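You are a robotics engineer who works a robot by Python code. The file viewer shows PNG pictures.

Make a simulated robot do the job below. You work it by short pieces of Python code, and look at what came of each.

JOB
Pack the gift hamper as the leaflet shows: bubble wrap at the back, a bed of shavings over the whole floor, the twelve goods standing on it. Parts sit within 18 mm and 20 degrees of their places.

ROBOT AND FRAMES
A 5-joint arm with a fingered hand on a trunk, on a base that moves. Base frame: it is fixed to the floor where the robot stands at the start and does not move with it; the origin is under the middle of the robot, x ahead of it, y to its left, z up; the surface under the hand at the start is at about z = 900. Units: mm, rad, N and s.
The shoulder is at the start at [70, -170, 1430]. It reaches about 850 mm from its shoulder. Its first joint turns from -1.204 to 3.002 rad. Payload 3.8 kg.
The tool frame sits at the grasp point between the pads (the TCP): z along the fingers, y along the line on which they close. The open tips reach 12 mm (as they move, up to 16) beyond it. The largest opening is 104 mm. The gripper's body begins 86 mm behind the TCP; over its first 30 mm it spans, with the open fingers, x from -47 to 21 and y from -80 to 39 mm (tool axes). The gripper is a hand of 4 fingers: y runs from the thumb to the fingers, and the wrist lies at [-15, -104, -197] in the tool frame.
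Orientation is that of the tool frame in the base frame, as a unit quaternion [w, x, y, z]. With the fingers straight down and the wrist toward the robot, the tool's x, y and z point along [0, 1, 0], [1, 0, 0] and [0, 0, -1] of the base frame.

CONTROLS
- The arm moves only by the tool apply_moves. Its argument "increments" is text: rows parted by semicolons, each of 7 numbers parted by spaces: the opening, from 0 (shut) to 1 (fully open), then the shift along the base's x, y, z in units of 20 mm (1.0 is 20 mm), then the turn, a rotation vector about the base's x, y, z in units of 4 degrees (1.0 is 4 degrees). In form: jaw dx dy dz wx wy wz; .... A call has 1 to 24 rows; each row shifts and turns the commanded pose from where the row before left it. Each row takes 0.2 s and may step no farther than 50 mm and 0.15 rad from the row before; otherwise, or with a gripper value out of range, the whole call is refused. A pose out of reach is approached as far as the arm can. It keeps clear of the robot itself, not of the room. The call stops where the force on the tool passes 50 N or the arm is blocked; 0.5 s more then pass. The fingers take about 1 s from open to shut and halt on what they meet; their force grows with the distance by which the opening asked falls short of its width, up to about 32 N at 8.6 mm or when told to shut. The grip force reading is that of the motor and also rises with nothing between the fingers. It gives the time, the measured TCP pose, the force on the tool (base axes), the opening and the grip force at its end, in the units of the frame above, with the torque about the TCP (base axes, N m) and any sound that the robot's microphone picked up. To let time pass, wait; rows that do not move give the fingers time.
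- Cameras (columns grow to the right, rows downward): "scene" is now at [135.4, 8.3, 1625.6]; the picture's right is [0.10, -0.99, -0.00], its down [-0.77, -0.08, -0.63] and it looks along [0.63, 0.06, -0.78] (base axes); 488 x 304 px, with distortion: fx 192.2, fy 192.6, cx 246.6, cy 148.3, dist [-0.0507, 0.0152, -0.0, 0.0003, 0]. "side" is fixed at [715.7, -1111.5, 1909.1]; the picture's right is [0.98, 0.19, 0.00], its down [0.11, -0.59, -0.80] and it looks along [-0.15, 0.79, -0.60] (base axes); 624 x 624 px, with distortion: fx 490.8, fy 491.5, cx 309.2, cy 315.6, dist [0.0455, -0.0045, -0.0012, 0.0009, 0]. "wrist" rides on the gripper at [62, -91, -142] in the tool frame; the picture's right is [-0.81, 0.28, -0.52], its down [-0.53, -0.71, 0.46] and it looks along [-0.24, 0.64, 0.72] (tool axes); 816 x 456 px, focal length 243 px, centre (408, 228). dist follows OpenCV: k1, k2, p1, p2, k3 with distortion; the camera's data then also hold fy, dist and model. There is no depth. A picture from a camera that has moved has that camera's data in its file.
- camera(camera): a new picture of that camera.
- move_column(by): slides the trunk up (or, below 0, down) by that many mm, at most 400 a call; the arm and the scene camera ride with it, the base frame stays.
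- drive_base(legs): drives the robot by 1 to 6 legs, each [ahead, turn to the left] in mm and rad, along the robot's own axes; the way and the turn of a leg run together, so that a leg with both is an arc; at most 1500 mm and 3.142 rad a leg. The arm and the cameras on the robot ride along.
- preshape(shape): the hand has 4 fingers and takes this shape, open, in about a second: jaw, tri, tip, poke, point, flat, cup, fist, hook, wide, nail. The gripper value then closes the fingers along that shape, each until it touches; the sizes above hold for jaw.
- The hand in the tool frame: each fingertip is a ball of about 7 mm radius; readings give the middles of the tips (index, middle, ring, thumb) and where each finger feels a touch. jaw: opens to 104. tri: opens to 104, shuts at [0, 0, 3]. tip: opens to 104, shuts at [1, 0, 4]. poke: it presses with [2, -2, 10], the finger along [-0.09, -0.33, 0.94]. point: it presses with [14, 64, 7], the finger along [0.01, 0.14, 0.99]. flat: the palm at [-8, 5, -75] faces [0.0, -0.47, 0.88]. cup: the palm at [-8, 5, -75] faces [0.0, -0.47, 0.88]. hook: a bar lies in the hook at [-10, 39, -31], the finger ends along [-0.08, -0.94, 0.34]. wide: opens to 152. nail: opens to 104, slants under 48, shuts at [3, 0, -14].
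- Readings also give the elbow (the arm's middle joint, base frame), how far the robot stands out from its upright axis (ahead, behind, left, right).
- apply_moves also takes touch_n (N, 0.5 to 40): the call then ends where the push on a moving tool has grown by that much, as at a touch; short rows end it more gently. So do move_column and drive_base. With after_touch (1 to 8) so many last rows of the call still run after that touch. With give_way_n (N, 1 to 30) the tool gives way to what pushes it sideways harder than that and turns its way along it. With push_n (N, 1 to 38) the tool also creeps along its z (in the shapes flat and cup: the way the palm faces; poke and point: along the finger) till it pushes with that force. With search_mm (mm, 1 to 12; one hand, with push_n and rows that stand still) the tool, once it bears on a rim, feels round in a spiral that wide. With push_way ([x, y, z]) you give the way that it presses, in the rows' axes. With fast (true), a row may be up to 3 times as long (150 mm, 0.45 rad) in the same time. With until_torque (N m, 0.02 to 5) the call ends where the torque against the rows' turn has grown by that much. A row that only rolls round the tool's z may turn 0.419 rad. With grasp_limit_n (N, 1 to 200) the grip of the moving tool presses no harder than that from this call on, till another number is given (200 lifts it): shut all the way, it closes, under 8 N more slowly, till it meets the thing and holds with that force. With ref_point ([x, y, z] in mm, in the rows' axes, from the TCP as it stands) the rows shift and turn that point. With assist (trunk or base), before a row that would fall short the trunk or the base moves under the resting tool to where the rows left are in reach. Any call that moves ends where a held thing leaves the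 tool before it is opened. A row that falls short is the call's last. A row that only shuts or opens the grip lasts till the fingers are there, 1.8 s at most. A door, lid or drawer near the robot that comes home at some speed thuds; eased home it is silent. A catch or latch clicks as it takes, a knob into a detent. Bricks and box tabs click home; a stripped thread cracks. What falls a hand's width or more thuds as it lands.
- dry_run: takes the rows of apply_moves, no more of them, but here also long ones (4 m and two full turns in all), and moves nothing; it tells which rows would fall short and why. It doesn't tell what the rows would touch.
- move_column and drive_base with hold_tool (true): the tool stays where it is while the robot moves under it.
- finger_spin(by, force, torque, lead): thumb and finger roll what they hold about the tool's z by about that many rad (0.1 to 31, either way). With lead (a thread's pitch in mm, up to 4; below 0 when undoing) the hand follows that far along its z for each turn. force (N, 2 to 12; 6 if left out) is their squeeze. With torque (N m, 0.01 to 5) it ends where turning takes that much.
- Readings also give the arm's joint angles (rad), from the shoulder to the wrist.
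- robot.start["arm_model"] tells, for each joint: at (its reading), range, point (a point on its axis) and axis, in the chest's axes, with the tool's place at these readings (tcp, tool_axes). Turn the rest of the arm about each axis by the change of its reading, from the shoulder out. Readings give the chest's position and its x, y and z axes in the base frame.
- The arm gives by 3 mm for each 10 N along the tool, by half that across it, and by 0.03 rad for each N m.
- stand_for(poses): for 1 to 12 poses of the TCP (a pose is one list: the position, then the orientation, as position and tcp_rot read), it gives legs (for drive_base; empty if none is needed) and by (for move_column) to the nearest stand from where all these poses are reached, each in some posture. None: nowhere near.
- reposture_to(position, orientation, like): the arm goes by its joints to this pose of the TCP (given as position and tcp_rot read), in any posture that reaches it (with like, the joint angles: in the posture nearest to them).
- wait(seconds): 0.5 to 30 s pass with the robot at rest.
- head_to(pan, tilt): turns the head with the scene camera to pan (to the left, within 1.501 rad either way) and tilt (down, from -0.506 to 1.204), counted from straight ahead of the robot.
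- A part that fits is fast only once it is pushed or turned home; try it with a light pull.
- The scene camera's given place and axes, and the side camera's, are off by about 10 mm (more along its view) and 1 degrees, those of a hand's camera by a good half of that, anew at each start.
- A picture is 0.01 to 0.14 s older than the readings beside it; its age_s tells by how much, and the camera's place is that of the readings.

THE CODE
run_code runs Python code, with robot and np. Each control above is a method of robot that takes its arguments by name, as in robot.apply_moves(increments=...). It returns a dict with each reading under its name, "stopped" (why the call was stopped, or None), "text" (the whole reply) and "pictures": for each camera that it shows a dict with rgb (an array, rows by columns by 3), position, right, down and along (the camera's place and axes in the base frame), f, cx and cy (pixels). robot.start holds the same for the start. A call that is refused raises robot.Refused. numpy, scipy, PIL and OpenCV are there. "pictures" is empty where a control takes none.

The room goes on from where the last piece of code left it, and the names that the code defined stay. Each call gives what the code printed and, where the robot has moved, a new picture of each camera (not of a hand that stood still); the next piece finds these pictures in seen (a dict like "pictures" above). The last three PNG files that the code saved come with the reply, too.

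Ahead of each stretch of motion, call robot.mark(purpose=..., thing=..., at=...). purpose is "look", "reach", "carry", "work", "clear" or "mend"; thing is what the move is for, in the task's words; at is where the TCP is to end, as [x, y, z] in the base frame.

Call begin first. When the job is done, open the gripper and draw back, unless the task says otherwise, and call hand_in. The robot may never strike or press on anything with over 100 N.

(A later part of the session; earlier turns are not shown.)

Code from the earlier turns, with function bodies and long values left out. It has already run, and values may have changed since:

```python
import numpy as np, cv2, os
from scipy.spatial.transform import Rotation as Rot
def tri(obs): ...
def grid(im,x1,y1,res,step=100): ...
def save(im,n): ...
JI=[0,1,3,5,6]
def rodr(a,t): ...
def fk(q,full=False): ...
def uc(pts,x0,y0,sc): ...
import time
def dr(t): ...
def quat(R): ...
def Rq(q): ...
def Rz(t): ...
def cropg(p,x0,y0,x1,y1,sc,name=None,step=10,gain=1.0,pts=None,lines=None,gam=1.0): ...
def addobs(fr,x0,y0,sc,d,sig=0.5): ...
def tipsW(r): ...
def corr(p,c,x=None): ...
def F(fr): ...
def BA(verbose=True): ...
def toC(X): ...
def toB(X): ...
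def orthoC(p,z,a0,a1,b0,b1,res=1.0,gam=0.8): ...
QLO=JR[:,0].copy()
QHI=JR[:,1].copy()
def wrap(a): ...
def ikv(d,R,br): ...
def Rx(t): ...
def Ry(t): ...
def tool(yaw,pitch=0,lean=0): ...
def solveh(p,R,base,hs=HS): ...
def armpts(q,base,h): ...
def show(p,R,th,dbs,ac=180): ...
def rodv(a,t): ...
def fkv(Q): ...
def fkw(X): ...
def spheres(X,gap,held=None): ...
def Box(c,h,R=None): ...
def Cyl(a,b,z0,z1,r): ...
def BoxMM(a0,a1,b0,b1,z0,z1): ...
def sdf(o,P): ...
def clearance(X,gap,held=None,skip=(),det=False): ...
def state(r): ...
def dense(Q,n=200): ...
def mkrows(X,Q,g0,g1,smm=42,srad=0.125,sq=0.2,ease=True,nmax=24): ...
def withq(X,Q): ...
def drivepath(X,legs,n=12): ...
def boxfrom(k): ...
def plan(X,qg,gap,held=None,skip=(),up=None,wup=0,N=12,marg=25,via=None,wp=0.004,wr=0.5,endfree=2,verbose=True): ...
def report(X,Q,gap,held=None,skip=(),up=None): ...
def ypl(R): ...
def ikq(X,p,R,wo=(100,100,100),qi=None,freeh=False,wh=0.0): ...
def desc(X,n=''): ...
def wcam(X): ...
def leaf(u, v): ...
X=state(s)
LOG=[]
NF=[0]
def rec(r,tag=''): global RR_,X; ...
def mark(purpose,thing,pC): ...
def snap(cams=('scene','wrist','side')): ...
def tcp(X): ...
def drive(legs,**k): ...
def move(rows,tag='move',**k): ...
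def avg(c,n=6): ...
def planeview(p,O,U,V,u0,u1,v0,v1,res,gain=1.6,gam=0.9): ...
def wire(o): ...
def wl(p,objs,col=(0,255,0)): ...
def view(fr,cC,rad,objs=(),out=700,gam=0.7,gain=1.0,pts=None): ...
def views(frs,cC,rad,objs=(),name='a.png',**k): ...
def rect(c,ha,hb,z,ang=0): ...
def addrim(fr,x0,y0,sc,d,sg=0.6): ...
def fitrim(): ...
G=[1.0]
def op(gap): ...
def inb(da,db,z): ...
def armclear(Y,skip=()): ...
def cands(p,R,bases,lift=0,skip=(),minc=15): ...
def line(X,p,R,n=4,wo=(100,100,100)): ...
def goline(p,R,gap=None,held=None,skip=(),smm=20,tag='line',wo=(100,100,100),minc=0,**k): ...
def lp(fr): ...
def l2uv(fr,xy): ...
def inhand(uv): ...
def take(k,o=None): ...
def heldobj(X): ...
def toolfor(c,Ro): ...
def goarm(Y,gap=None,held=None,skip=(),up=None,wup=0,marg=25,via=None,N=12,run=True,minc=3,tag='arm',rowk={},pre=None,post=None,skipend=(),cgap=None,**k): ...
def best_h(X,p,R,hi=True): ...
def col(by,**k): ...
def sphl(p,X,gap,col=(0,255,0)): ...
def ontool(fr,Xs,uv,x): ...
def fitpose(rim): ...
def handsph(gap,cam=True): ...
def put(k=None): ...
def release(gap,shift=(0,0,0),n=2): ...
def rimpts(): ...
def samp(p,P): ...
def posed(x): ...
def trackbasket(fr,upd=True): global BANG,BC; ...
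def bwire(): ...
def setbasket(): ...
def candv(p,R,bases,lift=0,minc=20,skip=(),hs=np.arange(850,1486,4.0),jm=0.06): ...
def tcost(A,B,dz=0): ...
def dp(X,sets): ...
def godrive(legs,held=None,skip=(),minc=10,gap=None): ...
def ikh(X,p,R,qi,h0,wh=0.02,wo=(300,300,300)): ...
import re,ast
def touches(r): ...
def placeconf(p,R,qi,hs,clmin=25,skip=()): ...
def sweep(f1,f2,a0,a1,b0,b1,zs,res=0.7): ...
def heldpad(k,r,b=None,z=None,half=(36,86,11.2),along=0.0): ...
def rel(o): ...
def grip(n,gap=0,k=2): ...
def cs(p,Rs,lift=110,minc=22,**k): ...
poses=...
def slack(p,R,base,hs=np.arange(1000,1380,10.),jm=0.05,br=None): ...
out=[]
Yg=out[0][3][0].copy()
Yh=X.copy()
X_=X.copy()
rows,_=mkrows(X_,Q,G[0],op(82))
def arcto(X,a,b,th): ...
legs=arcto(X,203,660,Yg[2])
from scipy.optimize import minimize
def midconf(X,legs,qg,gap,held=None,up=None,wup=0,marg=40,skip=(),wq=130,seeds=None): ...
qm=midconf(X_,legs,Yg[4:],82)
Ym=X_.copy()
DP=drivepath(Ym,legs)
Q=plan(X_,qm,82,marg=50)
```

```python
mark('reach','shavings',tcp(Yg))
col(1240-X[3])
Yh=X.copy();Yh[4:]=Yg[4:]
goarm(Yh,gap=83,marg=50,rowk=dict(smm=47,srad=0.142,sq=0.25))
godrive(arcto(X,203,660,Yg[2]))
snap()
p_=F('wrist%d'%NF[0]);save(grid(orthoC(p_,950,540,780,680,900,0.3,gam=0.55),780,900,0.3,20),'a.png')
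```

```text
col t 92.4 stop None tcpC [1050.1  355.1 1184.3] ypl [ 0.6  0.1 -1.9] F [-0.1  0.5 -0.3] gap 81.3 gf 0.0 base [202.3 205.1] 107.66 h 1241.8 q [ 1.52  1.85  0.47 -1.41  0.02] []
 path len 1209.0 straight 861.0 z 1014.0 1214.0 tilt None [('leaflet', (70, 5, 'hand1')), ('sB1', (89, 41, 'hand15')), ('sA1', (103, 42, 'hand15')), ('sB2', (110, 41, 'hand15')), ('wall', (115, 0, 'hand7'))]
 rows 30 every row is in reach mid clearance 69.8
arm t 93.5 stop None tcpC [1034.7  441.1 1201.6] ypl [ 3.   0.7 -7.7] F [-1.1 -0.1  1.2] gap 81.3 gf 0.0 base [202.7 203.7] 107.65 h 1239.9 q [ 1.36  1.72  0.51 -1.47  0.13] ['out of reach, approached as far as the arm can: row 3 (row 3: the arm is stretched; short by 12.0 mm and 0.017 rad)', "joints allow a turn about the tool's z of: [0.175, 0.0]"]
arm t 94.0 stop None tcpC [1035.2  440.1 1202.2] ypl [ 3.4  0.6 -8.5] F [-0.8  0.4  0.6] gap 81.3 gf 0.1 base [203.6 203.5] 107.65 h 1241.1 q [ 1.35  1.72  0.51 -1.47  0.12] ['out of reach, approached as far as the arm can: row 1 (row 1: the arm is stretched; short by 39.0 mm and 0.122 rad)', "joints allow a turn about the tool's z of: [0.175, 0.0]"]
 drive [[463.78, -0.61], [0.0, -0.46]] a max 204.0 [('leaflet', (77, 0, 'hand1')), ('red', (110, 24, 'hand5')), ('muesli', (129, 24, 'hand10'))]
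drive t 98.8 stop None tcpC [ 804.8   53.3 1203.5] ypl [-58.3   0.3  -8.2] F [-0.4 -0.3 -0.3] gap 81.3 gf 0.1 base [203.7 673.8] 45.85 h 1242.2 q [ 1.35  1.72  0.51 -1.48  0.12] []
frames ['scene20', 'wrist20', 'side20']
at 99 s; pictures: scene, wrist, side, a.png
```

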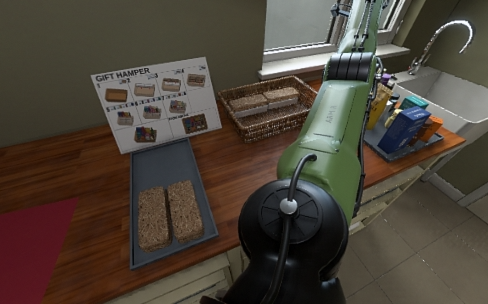

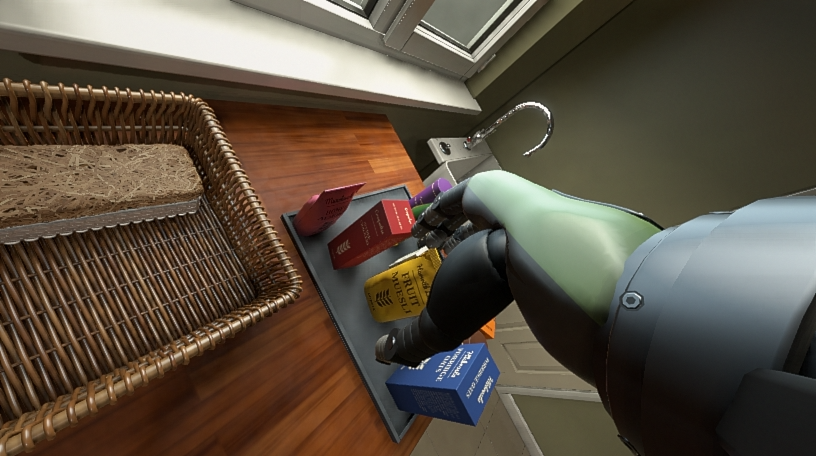

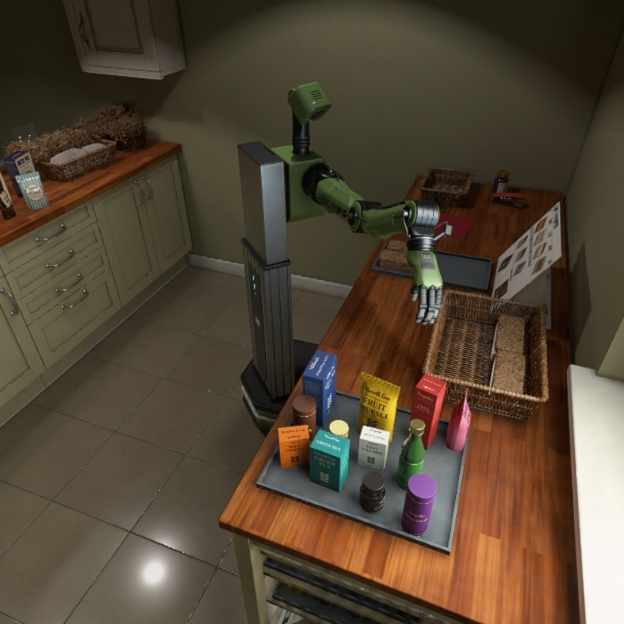

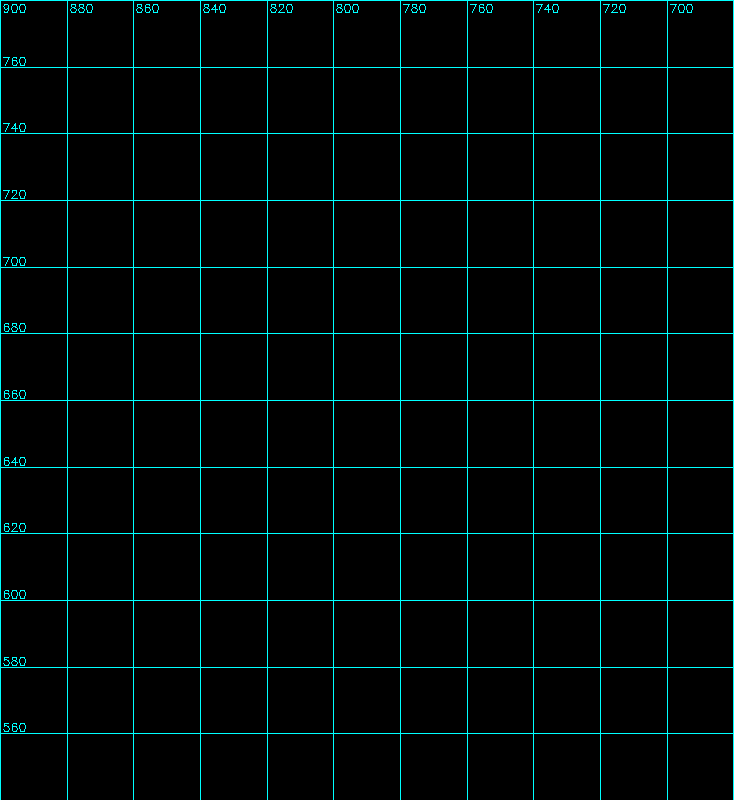

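```python
def move(rows,tag='move',**k):
    for i in range(0,len(rows),24):
        r=rec(robot.apply_moves(increments='; '.join(rows[i:i+24]),**k),tag)
        if r['stopped']: break
        if 'out of reach' in r['text']: raise Exception('fell short')
    return r
r=robot.dry_run(increments='%.3f 0 0 0 0 0 0'%G[0]);print(r['text']);print(tipsW(RR_).round(1));print({k:v for k,v in r.items() if k not in('text','pictures')}.keys())
def jac(X):
    p0,R0,_=fkw(X);J=[]
    for j in range(5):
        Y=X.copy();Y[4+j]+=1e-4;p,R,_=fkw(Y);J.append(np.r_[p[0]-p0[0],Rot.from_matrix(R[0]@R0[0].T).as_rotvec()]/1e-4)
    return np.array(J).T
J=jac(X);Wt=np.diag([1,1,1,200,200,200]);u,sv,vt=np.linalg.svd(Wt@J);print(sv,u[:,5])
def okrow(d):
    t=robot.dry_run(increments='%.3f %.4f %.4f %.4f %.4f %.4f %.4f'%(G[0],*(toB(d[:3])/20),*(toB(d[3:])/np.radians(4))))['text'];return t.split('\n')[0]
nv=np.linalg.inv(Wt)@u[:,5]
for sgn in (1,-1): print(sgn,okrow(sgn*30*nv))
for i in range(6):
    for sgn in (1,-1):
        d=np.zeros(6);d[i]=sgn*(40 if i<3 else 0.14);print(i,sgn,okrow(d)[:130])
```

```text
every row is in reach
fingertips at the last pose, as now bent (base frame): [[824.0, -135.0, 1198.0], [808.0, -142.0, 1201.0], [793.0, -148.0, 1207.0], [782.0, -46.0, 1199.0]]
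[[ 824.1 -134.2 1198.9]
 [ 809.5 -142.  1201.4]
 [ 794.2 -147.2 1207.6]
 [ 782.5  -45.2 1200.5]]
dict_keys(['stopped', 'every row is in reach', 'fingertips at the last pose, as now bent (base frame)'])
[730.227 494.109 256.795 176.579 119.287] [-0.402  0.451 -0.277 -0.611 -0.425  0.064]
1 would fall short: row 1 (row 1: the arm is stretched; short by 20.0 mm and 0.105 rad; no clear posture reaches the last pose from here; with assist the robot looks for a place from which the rows are in reach)
-1 would fall short: row 1 (row 1: the arm is stretched; short by 20.0 mm and 0.105 rad; no clear posture reaches the last pose from here; with assist the robot looks for a place from which the rows are in reach)
0 1 would fall short: row 1 (row 1: the arm is stretched; short by 38.0 mm and 0.0 rad; the last pose is in reach with the trunk moved
0 -1 would fall short: row 1 (row 1: the arm is stretched; short by 38.0 mm and 0.0 rad; no clear posture reaches the last pose from he
1 1 would fall short: row 1 (row 1: the arm is stretched; short by 38.0 mm and 0.0 rad; the last pose is in reach with the trunk moved
1 -1 would fall short: row 1 (row 1: the arm is stretched; short by 38.0 mm and 0.0 rad; no clear posture reaches the last pose from he
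2 1 would fall short: row 1 (row 1: the arm is stretched; short by 36.0 mm and 0.0 rad; no clear posture reaches the last pose from he
2 -1 would fall short: row 1 (row 1: the arm is stretched; short by 35.0 mm and 0.0 rad; no clear posture reaches the last pose from he
3 1 would fall short: row 1 (row 1: the arm is stretched; short by 1.0 mm and 0.14 rad; no clear posture reaches the last pose from he
3 -1 would fall short: row 1 (row 1: the arm is stretched; short by 1.0 mm and 0.14 rad; no clear posture reaches the last pose from he
4 1 would fall short: row 1 (row 1: the arm is stretched; short by 1.0 mm and 0.14 rad; the last pose is in reach with the trunk moved
4 -1 would fall short: row 1 (row 1: the arm is stretched; short by 1.0 mm and 0.14 rad; no clear posture reaches the last pose from he
5 1 every row is in reach
5 -1 would fall short: row 1 (row 1: the arm is stretched; short by 1.0 mm and 0.07 rad; no clear posture reaches the last pose from he
at 99 s; pictures: scene, wrist, side
```

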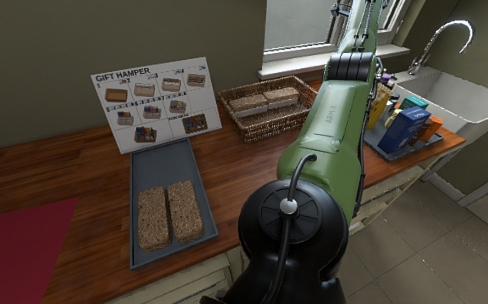

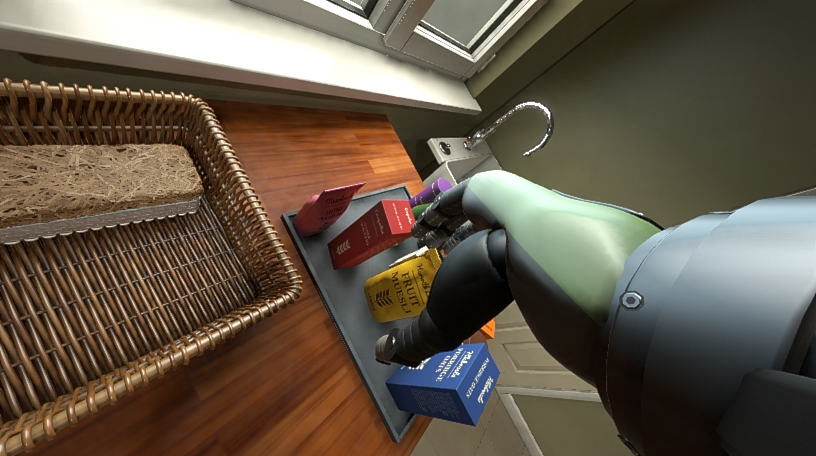

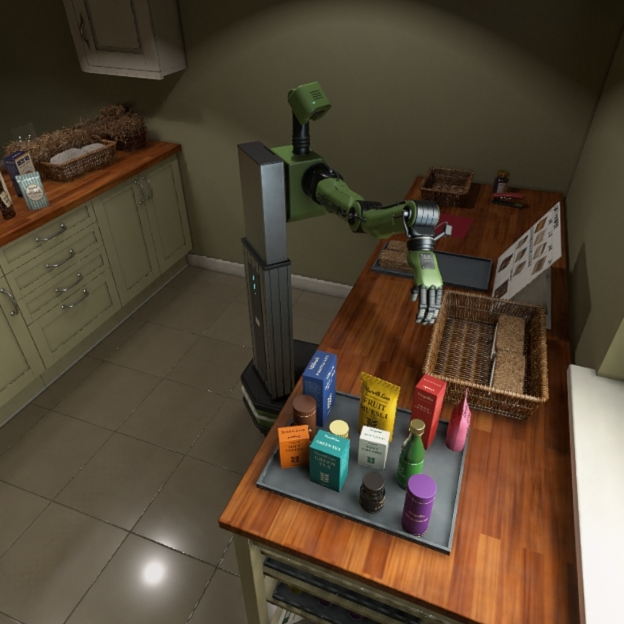

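```python
def chorderr(Qs):
    p,R,_=fkv(Qs);out=[]
    for i in range(len(Qs)-1):
        qm=(Qs[i]+Qs[i+1])/2;Xm=np.r_[0,0,0,0,qm];pm,Rm,_=fkw(Xm)
        Rh=Rot.from_rotvec(Rot.from_matrix(R[i+1]@R[i].T).as_rotvec()/2).as_matrix()@R[i]
        e=np.r_[(p[i]+p[i+1])/2-pm[0],Rot.from_matrix(Rh@Rm[0].T).as_rotvec()]
        u=np.linalg.svd(Wt@jac(Xm))[0][:,5];out.append(abs(u@(Wt@e)))
    return np.array(out)
Xf=state([l for l in LOG if l[0]=='col'][-1][1]);desc(Xf)
Qf=plan(Xf,Yg[4:],83,marg=50,verbose=False)
for kw in (dict(smm=47,srad=0.142,sq=0.25),dict()):
    rows,Qs=mkrows(Xf,Qf,0.8,0.8,**kw);print(chorderr(Qs).round(2))
for t,r in LOG[-8:]:
    Xs=state(r);print(t,r['joint angles'],r['chest position'],r['chest axes'][0],r['chest axes'][2],toB(np.r_[Xs[:2],Xs[3]]).round(1))
```

```text
base [202. 205.] 107.7 h 1242.0 q [ 1.52  1.85  0.47 -1.41  0.02] tcp [1050.1  355.1 1184.3] ypl [ 0.7  0.  -2. ] elbow [ 681.  334. 1276.]
[0.07 0.29 0.47 0.5  0.53 0.57 0.61 0.64 0.67 0.69 0.69 0.64 0.57 0.51 0.46 0.43 0.41 0.38 0.13 0.26 0.35 0.4  0.45 0.5  0.57 0.64 0.71 0.78 0.51 0.12]
[0.06 0.24 0.39 0.41 0.44 0.46 0.49 0.52 0.55 0.57 0.58 0.57 0.52 0.46 0.42 0.39 0.36 0.34 0.32 0.29 0.03 0.22 0.28 0.32 0.35 0.39 0.44 0.48 0.54 0.59 0.63
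 0.41 0.1 ]
arm [1.518, 1.854, 0.0, 0.454, 0.0, -1.391, 0.017] [236.2, 165.2, 1126.5] [-0.128, 0.9918, 0.0] [0.0004, 0.0, 1.0] [ 236.2  166.4 1125.2]
col [1.524, 1.852, 0.0, 0.457, 0.0, -1.395, 0.017] [235.7, 165.4, 1022.3] [-0.1281, 0.9918, 0.0] [-0.0002, 0.0, 1.0] [ 236.6  165.3 1022.7]
open [1.52, 1.852, 0.0, 0.471, 0.0, -1.408, 0.021] [236.7, 166.6, 1017.6] [-0.128, 0.9918, 0.0] [0.0005, 0.0, 1.0] [ 236.3  165.5 1015.3]
col [1.522, 1.852, 0.0, 0.475, 0.0, -1.414, 0.019] [237.7, 166.3, 1111.8] [-0.128, 0.9918, 0.0] [0.0006, 0.0001, 1.0] [ 236.8  164.5 1110.7]
col [1.522, 1.852, 0.0, 0.471, 0.0, -1.41, 0.019] [235.7, 165.9, 1241.8] [-0.1281, 0.9918, 0.0] [0.0006, 0.0001, 1.0] [ 235.7  165.7 1241.8]
arm [1.356, 1.721, 0.0, 0.508, 0.0, -1.47, 0.129] [237.1, 164.9, 1242.0] [-0.1279, 0.9918, 0.0008] [0.0004, -0.0008, 1.0] [ 235.8  164.2 1239.9]
arm [1.353, 1.721, 0.0, 0.506, 0.0, -1.471, 0.115] [235.3, 166.4, 1242.7] [-0.128, 0.9918, 0.0002] [0.0004, -0.0002, 1.0] [ 236.7  163.8 1241.1]
drive [1.354, 1.721, 0.0, 0.508, 0.0, -1.475, 0.115] [320.9, 626.8, 1242.2] [0.8136, 0.5814, -0.0003] [0.0005, -0.0001, 1.0] [ 320.9  626.5 1242.2]
at 99 s; pictures: none, as the robot has not moved
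```

```python
def normal(X):
    u=np.linalg.svd(Wt@jac(X))[0][:,5];return np.linalg.inv(Wt)@u
def probe(nv,hi=5.0,it=6):
    out=[]
    for sg in (1,-1):
        a,b=0,hi
        for _ in range(it):
            m=(a+b)/2
            if 'every row' in okrow(sg*m*nv): a=m
            else: b=m
        out.append((a+b)/2)
    return out
t0=time.time();nv=normal(X);print(nv,probe(nv),time.time()-t0)
for i in (0,2,3,5):
    d=np.zeros(6);d[i]=1 if i<3 else 1/200;print(i,abs((Wt@nv)[i]).round(2),probe(d,hi=10 if i<5 else 40))
print(RR_['time_s'],robot.camera(camera='wrist')['time_s'] if 'time_s' in robot.camera(camera='wrist') else None)
```

```text
[-0.402  0.451 -0.277 -0.003 -0.002  0.   ] [4.1796875, 3.9453125] 3.6068034172058105
0 0.4 [6.171875, 6.484375]
2 0.28 [8.671875, 9.921875]
3 0.61 [9.921875, 9.921875]
5 0.06 [39.6875, 27.1875]
98.8 None
at 99 s; pictures: scene, wrist, side
```

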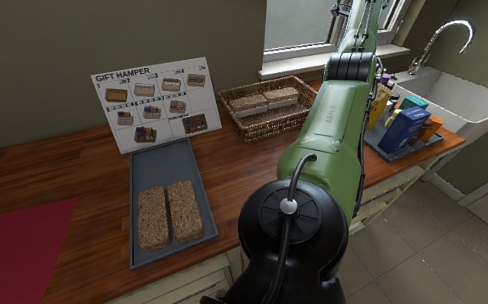

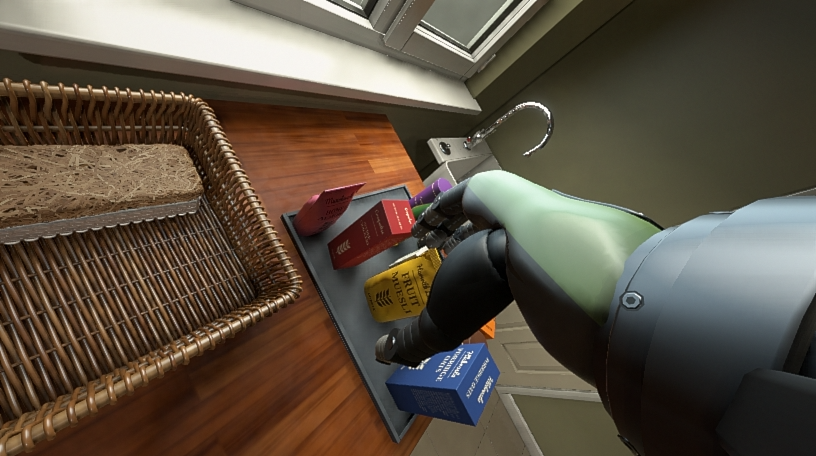

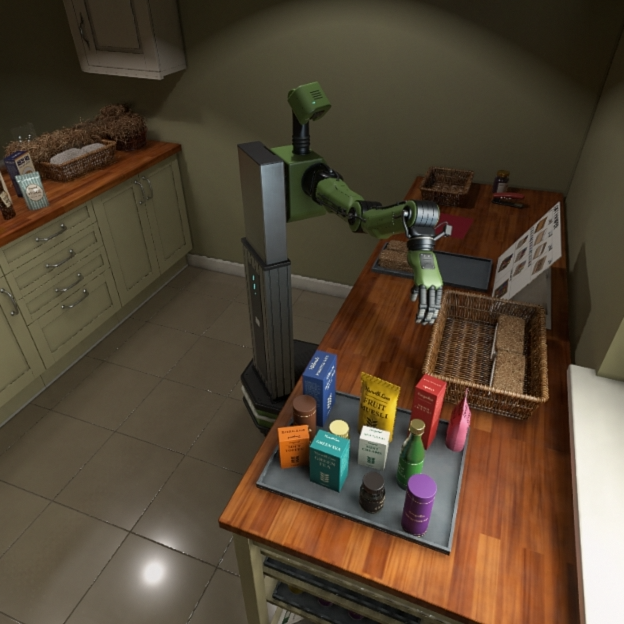

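```python
def recentre(rows):
    nv=normal(X);a,b=probe(nv,hi=9,it=5);c=(a-b)/2*nv;print(' offset %.1f/%.1f'%(a,b),end=' ')
    if abs(a-b)/2<0.4: return rows
    d=np.r_[toB(c[:3])/20,toB(c[3:])/np.radians(4)];v=np.array(rows[0].split(),float);v[1:]+=d
    return [' '.join('%.4f'%x for x in v)]+rows[1:]
_mk=mkrows
def mkrows(X_,Q,g0,g1,**k):
    rows,Qs=_mk(X_,Q,g0,g1,**k)
    if np.allclose(X_[4:],X[4:]) and np.allclose(X_[:4],X[:4]): rows=recentre(rows)
    return rows,Qs
def runq(Q,g1,tag,rowk,**k):
    """run a joint path; if it needs more than 24 rows, split it in two calls and take up the rest from the measured joints"""
    rows,Qs=mkrows(X,Q,G[0],g1,**rowk)
    if len(rows)>24:
        n=len(rows);m=n//2;g0=G[0];gm=g0+(g1-g0)*m/n
        r=runq(Qs[:m+1],gm,tag,rowk,**k)
        if r['stopped']: return r
        return runq(np.vstack([X[4:],Qs[m+1:]]),g1,tag,rowk,**k)
    t=robot.dry_run(increments='; '.join(rows))['text'].split('\n')[0];print('rows',len(rows),t)
    if 'every row' not in t: raise Exception('not run')
    r=move(rows,tag,**k);G[0]=g1;return r
def goarm(Y,gap=None,held=None,skip=(),up=None,wup=0,marg=25,via=None,N=12,run=True,minc=3,tag='arm',rowk={},pre=None,post=None,skipend=(),cgap=None,**k):
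    g1=G[0] if gap is None else op(gap)
    cg=cgap or (max(RR_['finger_gap'],104*g1) if held is None else RR_['finger_gap'])
    pre=[X[4:]]+([] if pre is None else list(pre));post=([] if post is None else list(post))+[Y[4:]]
    Q=plan(np.r_[X[:4],pre[-1]],post[0],cg,held,skip,up,wup,N=N,marg=marg,via=via,verbose=False)
    c=clearance(withq(X,dense(Q,60)),cg,held,skip)[0].min()
    Q=np.vstack(pre[:-1]+[Q]+post[1:]);report(X,Q,cg,held,tuple(skip)+tuple(skipend),up)
    if not run: return Q
    if c<minc: raise Exception('not run: clearance %.1f'%c)
    return runq(Q,g1,tag,rowk,**k)
def exact(p,R,pick='near',qref=None,base=None,hs=np.arange(900,1484,1.),jm=0.03,minc=15,skip=()):
    S=candv(p,R,[X[:3] if base is None else base],minc=minc,hs=hs,jm=jm,skip=skip)
    if not len(S): return None
    qref=X[4:] if qref is None else qref
    return S[np.linalg.norm(S[:,4:]-qref,axis=1).argmin()]
# thumb tip in the middle of the gap: opening 83 puts it 50.3 mm from the TCP
pg=np.array([657,781.5+50.3,943]);Y=exact(pg,tool(88.3),qref=Yg[4:]);desc(Y)
Yh=Y.copy();Yh[3]=X[3];desc(Yh)
mark('reach','shavings',pg)
goarm(Yh,gap=83,marg=40,rowk=dict(smm=45,srad=0.135,sq=0.22))
snap()
p_=F('wrist%d'%NF[0]);save(grid(orthoC(p_,950,540,780,680,900,0.3,gam=0.55),780,900,0.3,20),'a.png');print(toC(tipsW(RR_)))
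```

```text
base [204. 674.] 45.8 h 1185.0 q [-0.6   2.36  2.27 -0.08  1.83] tcp [657.  831.6 943. ] ypl [88.3 -0.   0. ] elbow [ 657.  554. 1367.]
 base [204. 674.] 45.8 h 1242.0 q [-0.6   2.36  2.27 -0.08  1.83] tcp [ 657.   831.6 1000.3] ypl [88.3 -0.   0. ] elbow [ 657.  554. 1424.]
 path len 1110.0 straight 818.0 z 1000.0 1212.0 tilt None [('leaflet', (39, 29, 'hand0')), ('sB1', (39, 57, 'hand15')), ('sA1', (40, 59, 'hand15')), ('sB2', (61, 57, 'hand15')), ('sA2', (62, 58, 'hand15'))]
 offset 4.1/4.1  offset 4.1/4.1 rows 15 every row is in reach
arm t 100.3 stop None tcpC [ 923.6  174.8 1208.6] ypl [-50.9   9.1 -21.7] F [-1.1  0.2 -0.2] gap 81.3 gf 0.0 base [204.6 672.9] 45.83 h 1240.8 q [ 0.97  1.49  0.73 -1.56  0.33] ['out of reach, approached as far as the arm can: row 5 (row 5: the arm is stretched; short by 10.0 mm and 0.035 rad)', "joints allow a turn about the tool's z of: [0.0, 0.0]"]
Traceback (most recent call last):
  File "code69", line 32, in goarm
    return runq(Q,g1,tag,rowk,**k)
  File "code69", line 17, in runq
    r=runq(Qs[:m+1],gm,tag,rowk,**k)
  File "code69", line 22, in runq
    r=move(rows,tag,**k);G[0]=g1;return r
  File "code66", line 6, in move
    if 'out of reach' in r['text']: raise Exception('fell short')
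                                    ^^^^^^^^^^^^^^^^^^^^^^^^^^^^^
Exception: fell short
at 100 s; pictures: scene, wrist, side
```

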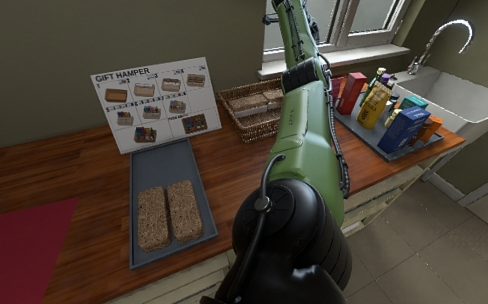

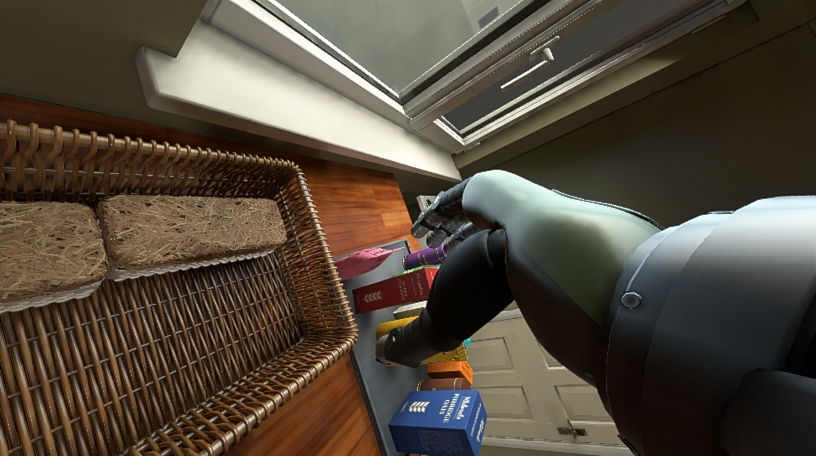

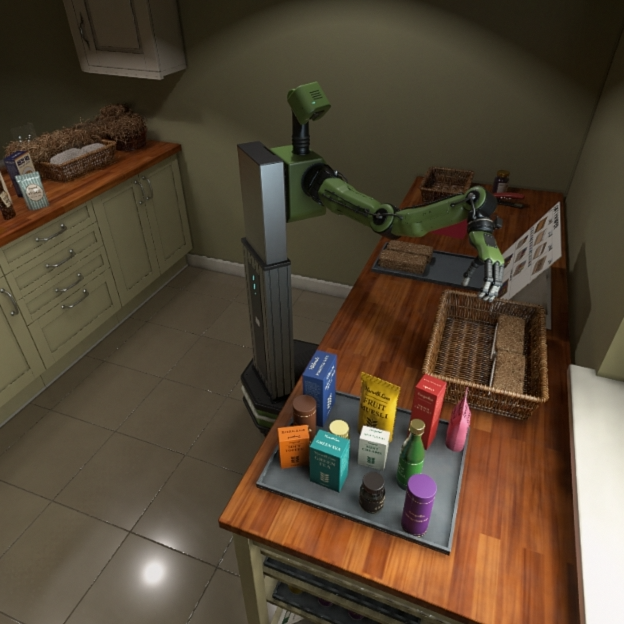

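```python
nv=normal(X);print(nv,probe(nv,hi=9))
print(RR_['text'])
r=robot.dry_run(increments='%.3f 0 0 0 0 0 0'%G[0]);print(r['text']);print(tipsW(RR_).round(1))
# FK model against the measured pose over the whole log
for t,r in LOG[::3]:
    q=np.array(r['joint angles'])[JI];Rc=np.array(r['chest axes']).T;p,R=fk(q)
    print(t,q.round(2),(Rc.T@(np.array(r['position'])-r['chest position'])-p).round(1),np.degrees(Rot.from_matrix(Rc.T@Rq(r['tcp_rot'])@R.T).as_rotvec()).round(2))
```

```text
[-0.569  0.183 -0.293 -0.002 -0.003  0.002] [5.6953125, 2.3203125]
time_s: 100.3
position: [940.0, 6.8, 1208.6]
tcp_rot: [0.122, 0.952, 0.229, -0.162]
force: [-1.0, 0.4, -0.2]
torque: [0.03, 0.01, -0.01]
finger_gap: 81.3
finger_force: 0.0
shape: jaw
fingertips: [[6.2, 48.0, 4.0], [-10.4, 50.0, 3.9], [-27.3, 49.2, 0.1], [-0.3, -50.0, 2.8]]
joint angles: [0.967, 1.494, 0.0, 0.733, 0.0, -1.564, 0.332]
elbow: [704.9, 274.9, 1251.3]
out of reach, approached as far as the arm can: row 5 (row 5: the arm is stretched; short by 10.0 mm and 0.035 rad)
joints allow a turn about the tool's z of: [0.0, 0.0]
trunk travel left (down, up): [-694.0, 246.0]
robot x, y, heading: [321.0, 625.4, 0.619]
stands out: [295.0, 272.0, 309.0, 932.0]
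chest position: [319.9, 625.9, 1242.8]
chest axes: [[0.8139, 0.5811, 0.0006], [-0.5811, 0.8139, 0.0004], [-0.0002, -0.0006, 1.0]]
head pan, tilt: [-1.199, 0.798]
every row is in reach
fingertips at the last pose, as now bent (base frame): [[970.0, -36.0, 1212.0], [956.0, -43.0, 1219.0], [943.0, -49.0, 1228.0], [918.0, 47.0, 1200.0]]
[[ 967.   -33.5 1210.3]
 [ 954.   -41.8 1216.7]
 [ 940.4  -46.6 1226.2]
 [ 915.3   49.1 1198.2]]
drive [-0.92  2.44  1.57  0.    2.44] [-1.4 -1.5 -1.8] [-0.01  0.07 -0.07]
arm [ 0.62  0.82  0.7  -1.24  1.15] [-0.8 -1.2  0.5] [-0.06  0.01 -0.24]
arm [ 1.83  1.93  0.36 -1.26 -0.4 ] [-0.4 -0.7 -1.6] [0.06 0.06 0.1 ]
open [ 1.84  1.93  0.36 -1.26 -0.4 ] [-1.1 -0.3  1.4] [-0.18  0.09 -0.07]
arm [ 1.04  1.15  0.44 -1.32  0.89] [ 0.1 -1.4 -0.5] [ 0.11 -0.05 -0.06]
grip [ 1.02  1.14  0.36 -1.23  0.91] [ 0.7  0.4 -0.5] [ 0.01 -0.03  0.03]
col [ 1.58  1.86  0.54 -1.45  0.  ] [-0.3  0.8 -1.2] [ 0.1  -0.17  0.06]
slide [ 1.58  1.86  0.53 -1.44  0.01] [-0.6  0.6  0.2] [ 0.02 -0.02  0.  ]
arm [ 1.01  1.14  0.98 -1.87  0.92] [ 0.9  0.7 -0.7] [-0.09 -0.02  0.05]
col [ 1.01  1.14  0.99 -1.87  0.92] [ 0.9 -0.9 -0.1] [ 0.26 -0.1  -0.02]
open [ 1.78  2.12  0.36 -1.17 -0.31] [ 0.5  1.7 -0.2] [ 0.12 -0.06 -0.09]
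col [ 0.98  1.14  0.96 -1.86  0.93] [0.4 0.1 0.5] [-0.02  0.01 -0.12]
arm [ 1.52  1.85  0.45 -1.39  0.02] [ 1.2 -0.2 -0.9] [0.08 0.02 0.18]
col [ 1.52  1.85  0.48 -1.41  0.02] [-1.7  1.  -0.6] [ 0.03 -0.17 -0.01]
arm [ 1.35  1.72  0.51 -1.47  0.12] [-2.8 -1.1 -1.3] [ 0.    0.17 -0.15]
at 100 s; pictures: scene, wrist, side
```

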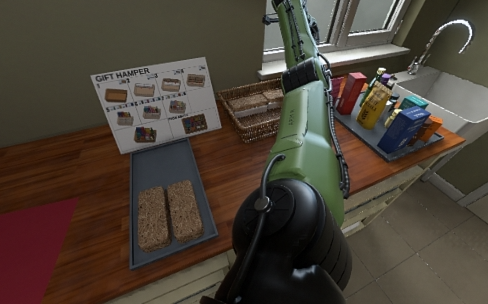

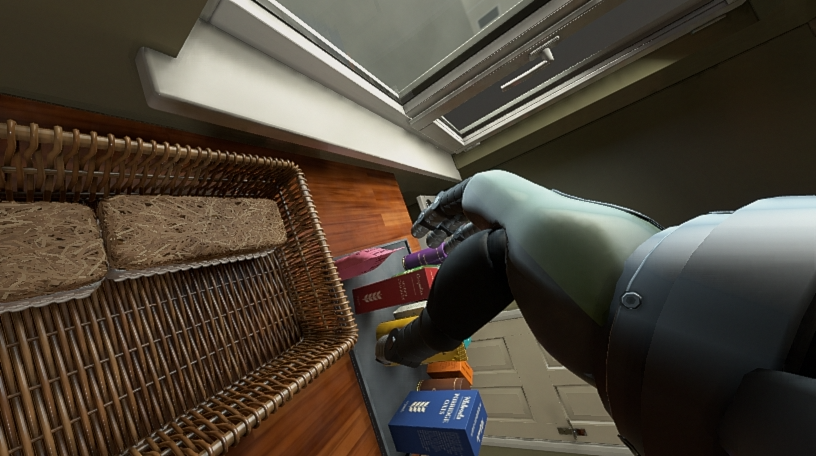

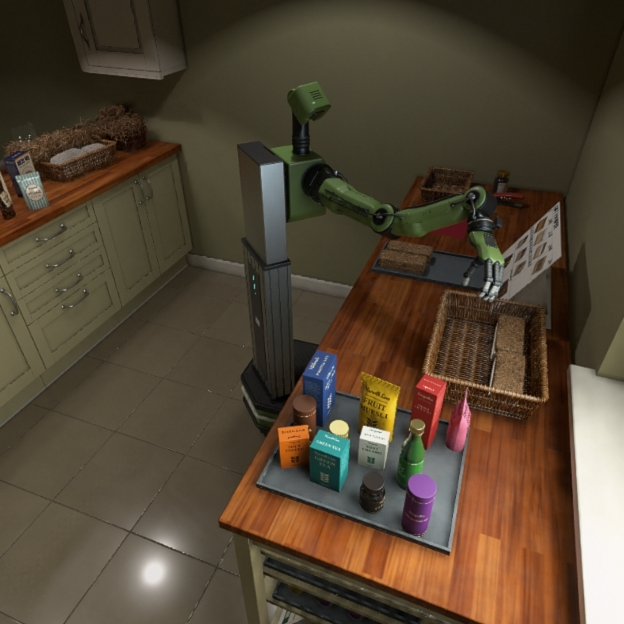

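```python
def fmt(V): return [' '.join('%.4f'%x for x in v) for v in V]
def d2row(c): return np.r_[0,toB(c[:3])/20,toB(c[3:])/np.radians(4)]
def resid_at(V,k,nv,hi=10,it=5):
    out=[]
    for sg in (1,-1):
        a,b=0,hi
        for _ in range(it):
            m=(a+b)/2;W=V[:k+1].copy();W[k]+=d2row(sg*m*nv)
            if 'every row' in robot.dry_run(increments='; '.join(fmt(W)))['text']: a=m
            else: b=m
        out.append((a+b)/2)
    return out
Yh[3]=X[3]
Q=plan(X,Yh[4:],83,marg=40);rows,Qs=_mk(X,Q,G[0],op(83));print(len(rows))
V=np.array([r.split() for r in rows[:24]],float);nv0=normal(X)
for k in (0,2,5,9,14,19,23):
    nv=normal(withq(X,Qs[k+1])[0]);nv*=np.sign(nv@Wt@Wt@nv0);nv0=nv
    a,b=resid_at(V,k,nv);print(k,Qs[k+1].round(2),(Wt@nv).round(2),a,b,(a-b)/2)
```

```text
path len 932.0 straight 738.0 z 999.0 1209.0 tilt None [('sB1', (38, 58, 'hand15')), ('sA1', (38, 59, 'hand15')), ('leaflet', (39, 24, 'hand0')), ('sB2', (60, 58, 'hand15')), ('sA2', (61, 59, 'hand15'))]
27
0 [ 0.92  1.48  0.77 -1.57  0.35] [-0.58  0.15 -0.29 -0.28 -0.55  0.42] 3.59375 1.71875 0.9375
2 [ 0.73  1.41  0.94 -1.57  0.46] [-0.61 -0.01 -0.24 -0.07 -0.49  0.56] 3.59375 1.40625 1.09375
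5 [ 0.42  1.35  1.26 -1.5   0.65] [-0.57 -0.27 -0.09  0.26 -0.22  0.7 ] 3.28125 1.71875 0.78125
9 [ 0.07  1.38  1.63 -1.32  0.88] [-0.4  -0.43  0.14  0.37  0.3   0.64] 2.96875 2.34375 0.3125
14 [-0.26  1.57  1.95 -1.    1.17] [-0.34 -0.64  0.16  0.26 -0.02  0.62] 2.65625 3.90625 -0.625
19 [-0.48  1.88  2.13 -0.6   1.46] [-0.18 -0.68  0.47 -0.17  0.46  0.21] 0.15625 0.15625 0.0
23 [-0.57  2.19  2.22 -0.27  1.7 ] [-0.05 -0.84  0.48 -0.22  0.11 -0.04] 0.15625 0.15625 0.0
at 100 s; pictures: scene, wrist, side
```

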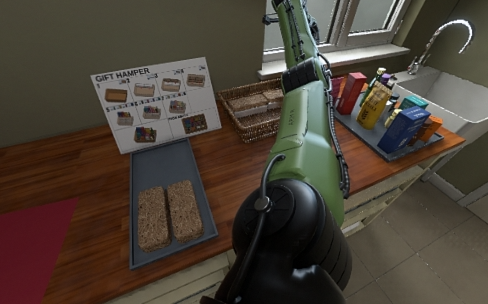

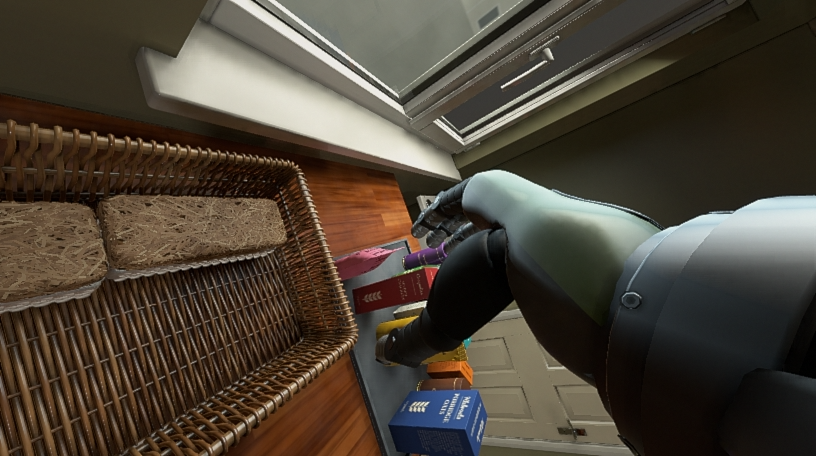

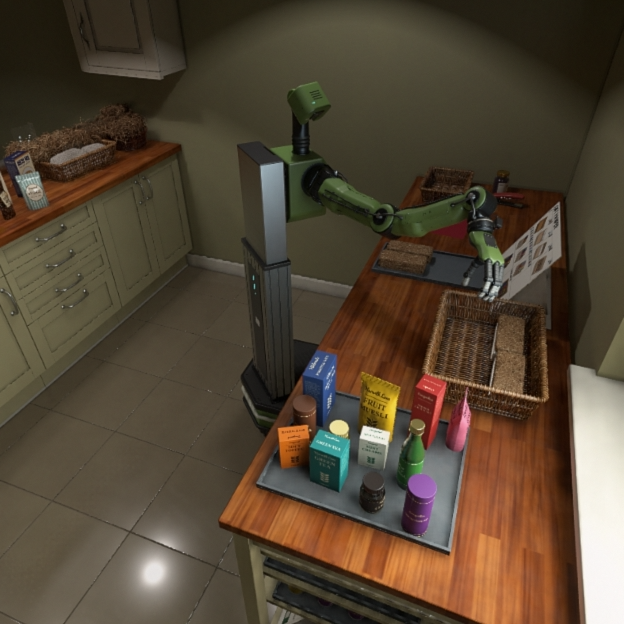

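```python
print(robot.dry_run(increments='; '.join(fmt(V)))['text'])
def centre_rows(X,rows,Qs,every=4,verbose=True):
    V=np.array([r.split() for r in rows],float);n=len(V);NV=[];nv0=None
    for k in range(n):
        nv=normal(withq(X,Qs[k+1])[0])
        if nv0 is not None: nv=nv*np.sign(nv@Wt@Wt@nv0)
        nv0=nv;NV.append(nv)
    NV=np.array(NV);ks=sorted(set([0]+list(range(every-1,n-1,every))+[n-1]));c=np.zeros(n);kp=None;info=[]
    def build(c):
        C=np.array([d2row(ci*nv) for ci,nv in zip(c,NV)]);return V+np.diff(np.vstack([np.zeros(7),C]),axis=0)
    for k in ks:
        a,b=resid_at(build(c),k,NV[k],hi=8,it=5);e=(a-b)/2;info.append((k,round(e,1),round((a+b)/2,1)))
        if kp is None: c+=e
        else: c[kp:k+1]+=np.linspace(0,e,k-kp+1);c[k+1:]+=e
        kp=k
    if verbose: print(' centre',info)
    return fmt(build(c)),min(i[2] for i in info)
rows2,w=centre_rows(X,rows[:24],Qs[:25],every=3)
print(robot.dry_run(increments='; '.join(rows2))['text'])
```

```text
would fall short: row 19, 21, 22, 23, 24 (row 19: the arm can't take that pose from this posture; short by 34.0 mm and 0.122 rad; no clear posture reaches the last pose from here; it does with the tool turned by [0.244, -0.087, 0.035] rad about the base axes; with assist the robot looks for a place from which the rows are in reach)
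fingertips at the last pose, as now bent (base frame): [[879.0, 735.0, 1013.0], [895.0, 730.0, 1016.0], [910.0, 724.0, 1023.0], [852.0, 642.0, 1000.0]]
 centre [(0, 1.0, 2.6), (2, 0.0, 2.6), (5, -0.2, 2.6), (8, 0.2, 2.6), (11, -1.4, 2.8), (14, -0.1, 3.2), (17, -1.9, 2.5), (20, -0.9, 2.5), (23, -1.4, 2.5)]
every row is in reach
fingertips at the last pose, as now bent (base frame): [[879.0, 739.0, 1012.0], [895.0, 734.0, 1015.0], [910.0, 728.0, 1021.0], [853.0, 646.0, 997.0]]
at 100 s; pictures: scene, wrist, side
```

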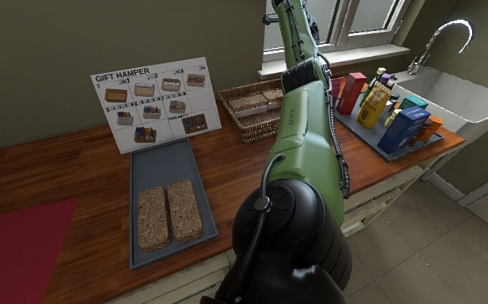

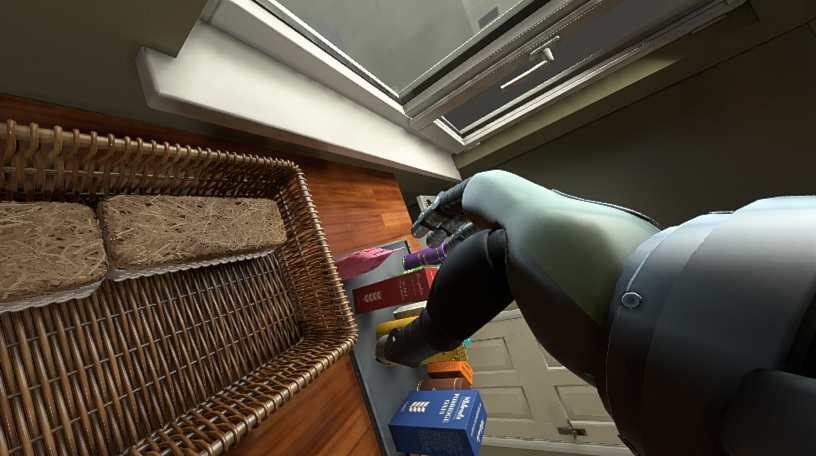

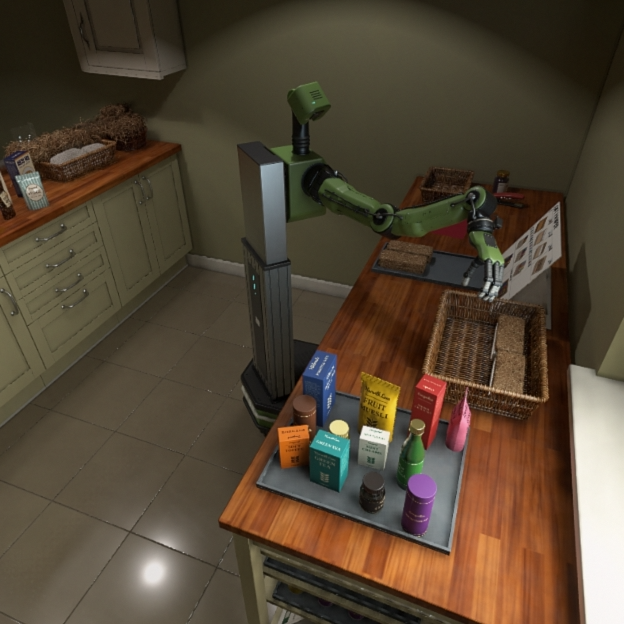

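```python
mkrows=_mk
def cmdoff():
    t=robot.dry_run(increments='%.3f 0 0 0 0 0 0'%G[0])['text']
    T=np.array(ast.literal_eval([l for l in t.split('\n') if l.startswith('fingertips at')][0].split(':',1)[1].strip()))
    return (T-tipsW(RR_)).mean(0)
def finish_rows(rows,Qs,every=4):
    off=cmdoff();V=np.array([r.split() for r in rows],float)
    if np.linalg.norm(off)>1.5: V[0,1:4]-=0.8*off/20
    print(' cmdoff',off.round(1),end='')
    rows,w=centre_rows(X,fmt(V),Qs,every=every)
    t=robot.dry_run(increments='; '.join(rows))['text'].split('\n')[0]
    if 'every row' not in t or w<1.2: raise Exception('not run: '+t)
    return rows
def runq(Q,g1,tag,rowk,gfun=None,**k):
    rows,Qs=mkrows(X,Q,G[0],g1,**rowk)
    if len(rows)>24:
        n=len(rows);m=n//2;g0=G[0];gm=g0+(g1-g0)*m/n
        r=runq(Qs[:m+1],gm,tag,rowk,**k)
        if r['stopped']: return r
        return runq(np.vstack([X[4:],Qs[m+1:]]),g1,tag,rowk,**k)
    if gfun is not None: rows=['%.4f '%g+r.split(' ',1)[1] for g,r in zip(gfun(len(rows)),rows)]
    rows=finish_rows(rows,Qs)
    r=move(rows,tag,**k);G[0]=g1;return r
def goline(p,R,gap=None,held=None,skip=(),smm=20,tag='line',wo=(100,100,100),minc=0,**k):
    Q=line(X,p,R,wo=wo);g1=G[0] if gap is None else op(gap);desc(withq(X,Q[-1])[0],' aim')
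    report(X,Q,RR_['finger_gap'],held,skip)
    c=clearance(withq(X,dense(Q,20)),RR_['finger_gap'],held,skip)[0].min()
    if c<minc: raise Exception('clearance %.1f'%c)
    return runq(Q,g1,tag,dict(smm=smm,srad=0.08,sq=0.15),**k)
Y=exact(pg,tool(88.3),qref=Yg[4:]);Yh=Y.copy();Yh[3]=X[3];desc(Yh)
mark('reach','shavings',pg)
goarm(Yh,gap=83,marg=40,rowk=dict(smm=46,srad=0.143,sq=0.22))
snap()
p_=F('wrist%d'%NF[0]);save(grid(orthoC(p_,950,540,780,680,900,0.3,gam=0.55),780,900,0.3,20),'a.png');print(toC(tipsW(RR_)))
```

```text
base [205. 673.] 45.8 h 1241.0 q [-0.59  2.37  2.27 -0.08  1.84] tcp [ 657.   831.6 1001.7] ypl [88.3 -0.   0. ] elbow [ 657.  554. 1425.]
 path len 929.0 straight 738.0 z 1002.0 1209.0 tilt None [('leaflet', (39, 24, 'hand0')), ('sB1', (39, 55, 'hand15')), ('sA1', (41, 57, 'hand15')), ('sB2', (62, 55, 'hand15')), ('sA2', (63, 56, 'hand15'))]
 cmdoff [ 2.6 -2.   1.9] centre [(0, -1.0, 2.6), (3, 1.0, 2.6), (7, 0.5, 2.6), (11, -2.2, 4.9), (15, 0.0, 0.1), (19, 0.0, 0.1), (23, 0.0, 0.1)]
Traceback (most recent call last):
  File "code73", line 33, in <module>
    goarm(Yh,gap=83,marg=40,rowk=dict(smm=46,srad=0.143,sq=0.22))
    ~~~~~^^^^^^^^^^^^^^^^^^^^^^^^^^^^^^^^^^^^^^^^^^^^^^^^^^^^^^^^
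  File "code69", line 32, in goarm
    return runq(Q,g1,tag,rowk,**k)
  File "code73", line 23, in runq
    rows=finish_rows(rows,Qs)
  File "code73", line 13, in finish_rows
    if 'every row' not in t or w<1.2: raise Exception('not run: '+t)
                                      ^^^^^^^^^^^^^^^^^^^^^^^^^^^^^^
Exception: not run: would fall short: row 14, 16, 17, 18, 19, 20, 21, 22, 23, 24 (row 14: the arm can't take that pose from this posture; short by 41.0 mm and 0.14 rad; no clear posture reaches the last pose from here; it does with the tool turned by [0.14, -0.227, 0.0] rad about the base axes; with assist the robot looks for a place from which the rows are in reach)
at 100 s; pictures: scene, wrist, side
```

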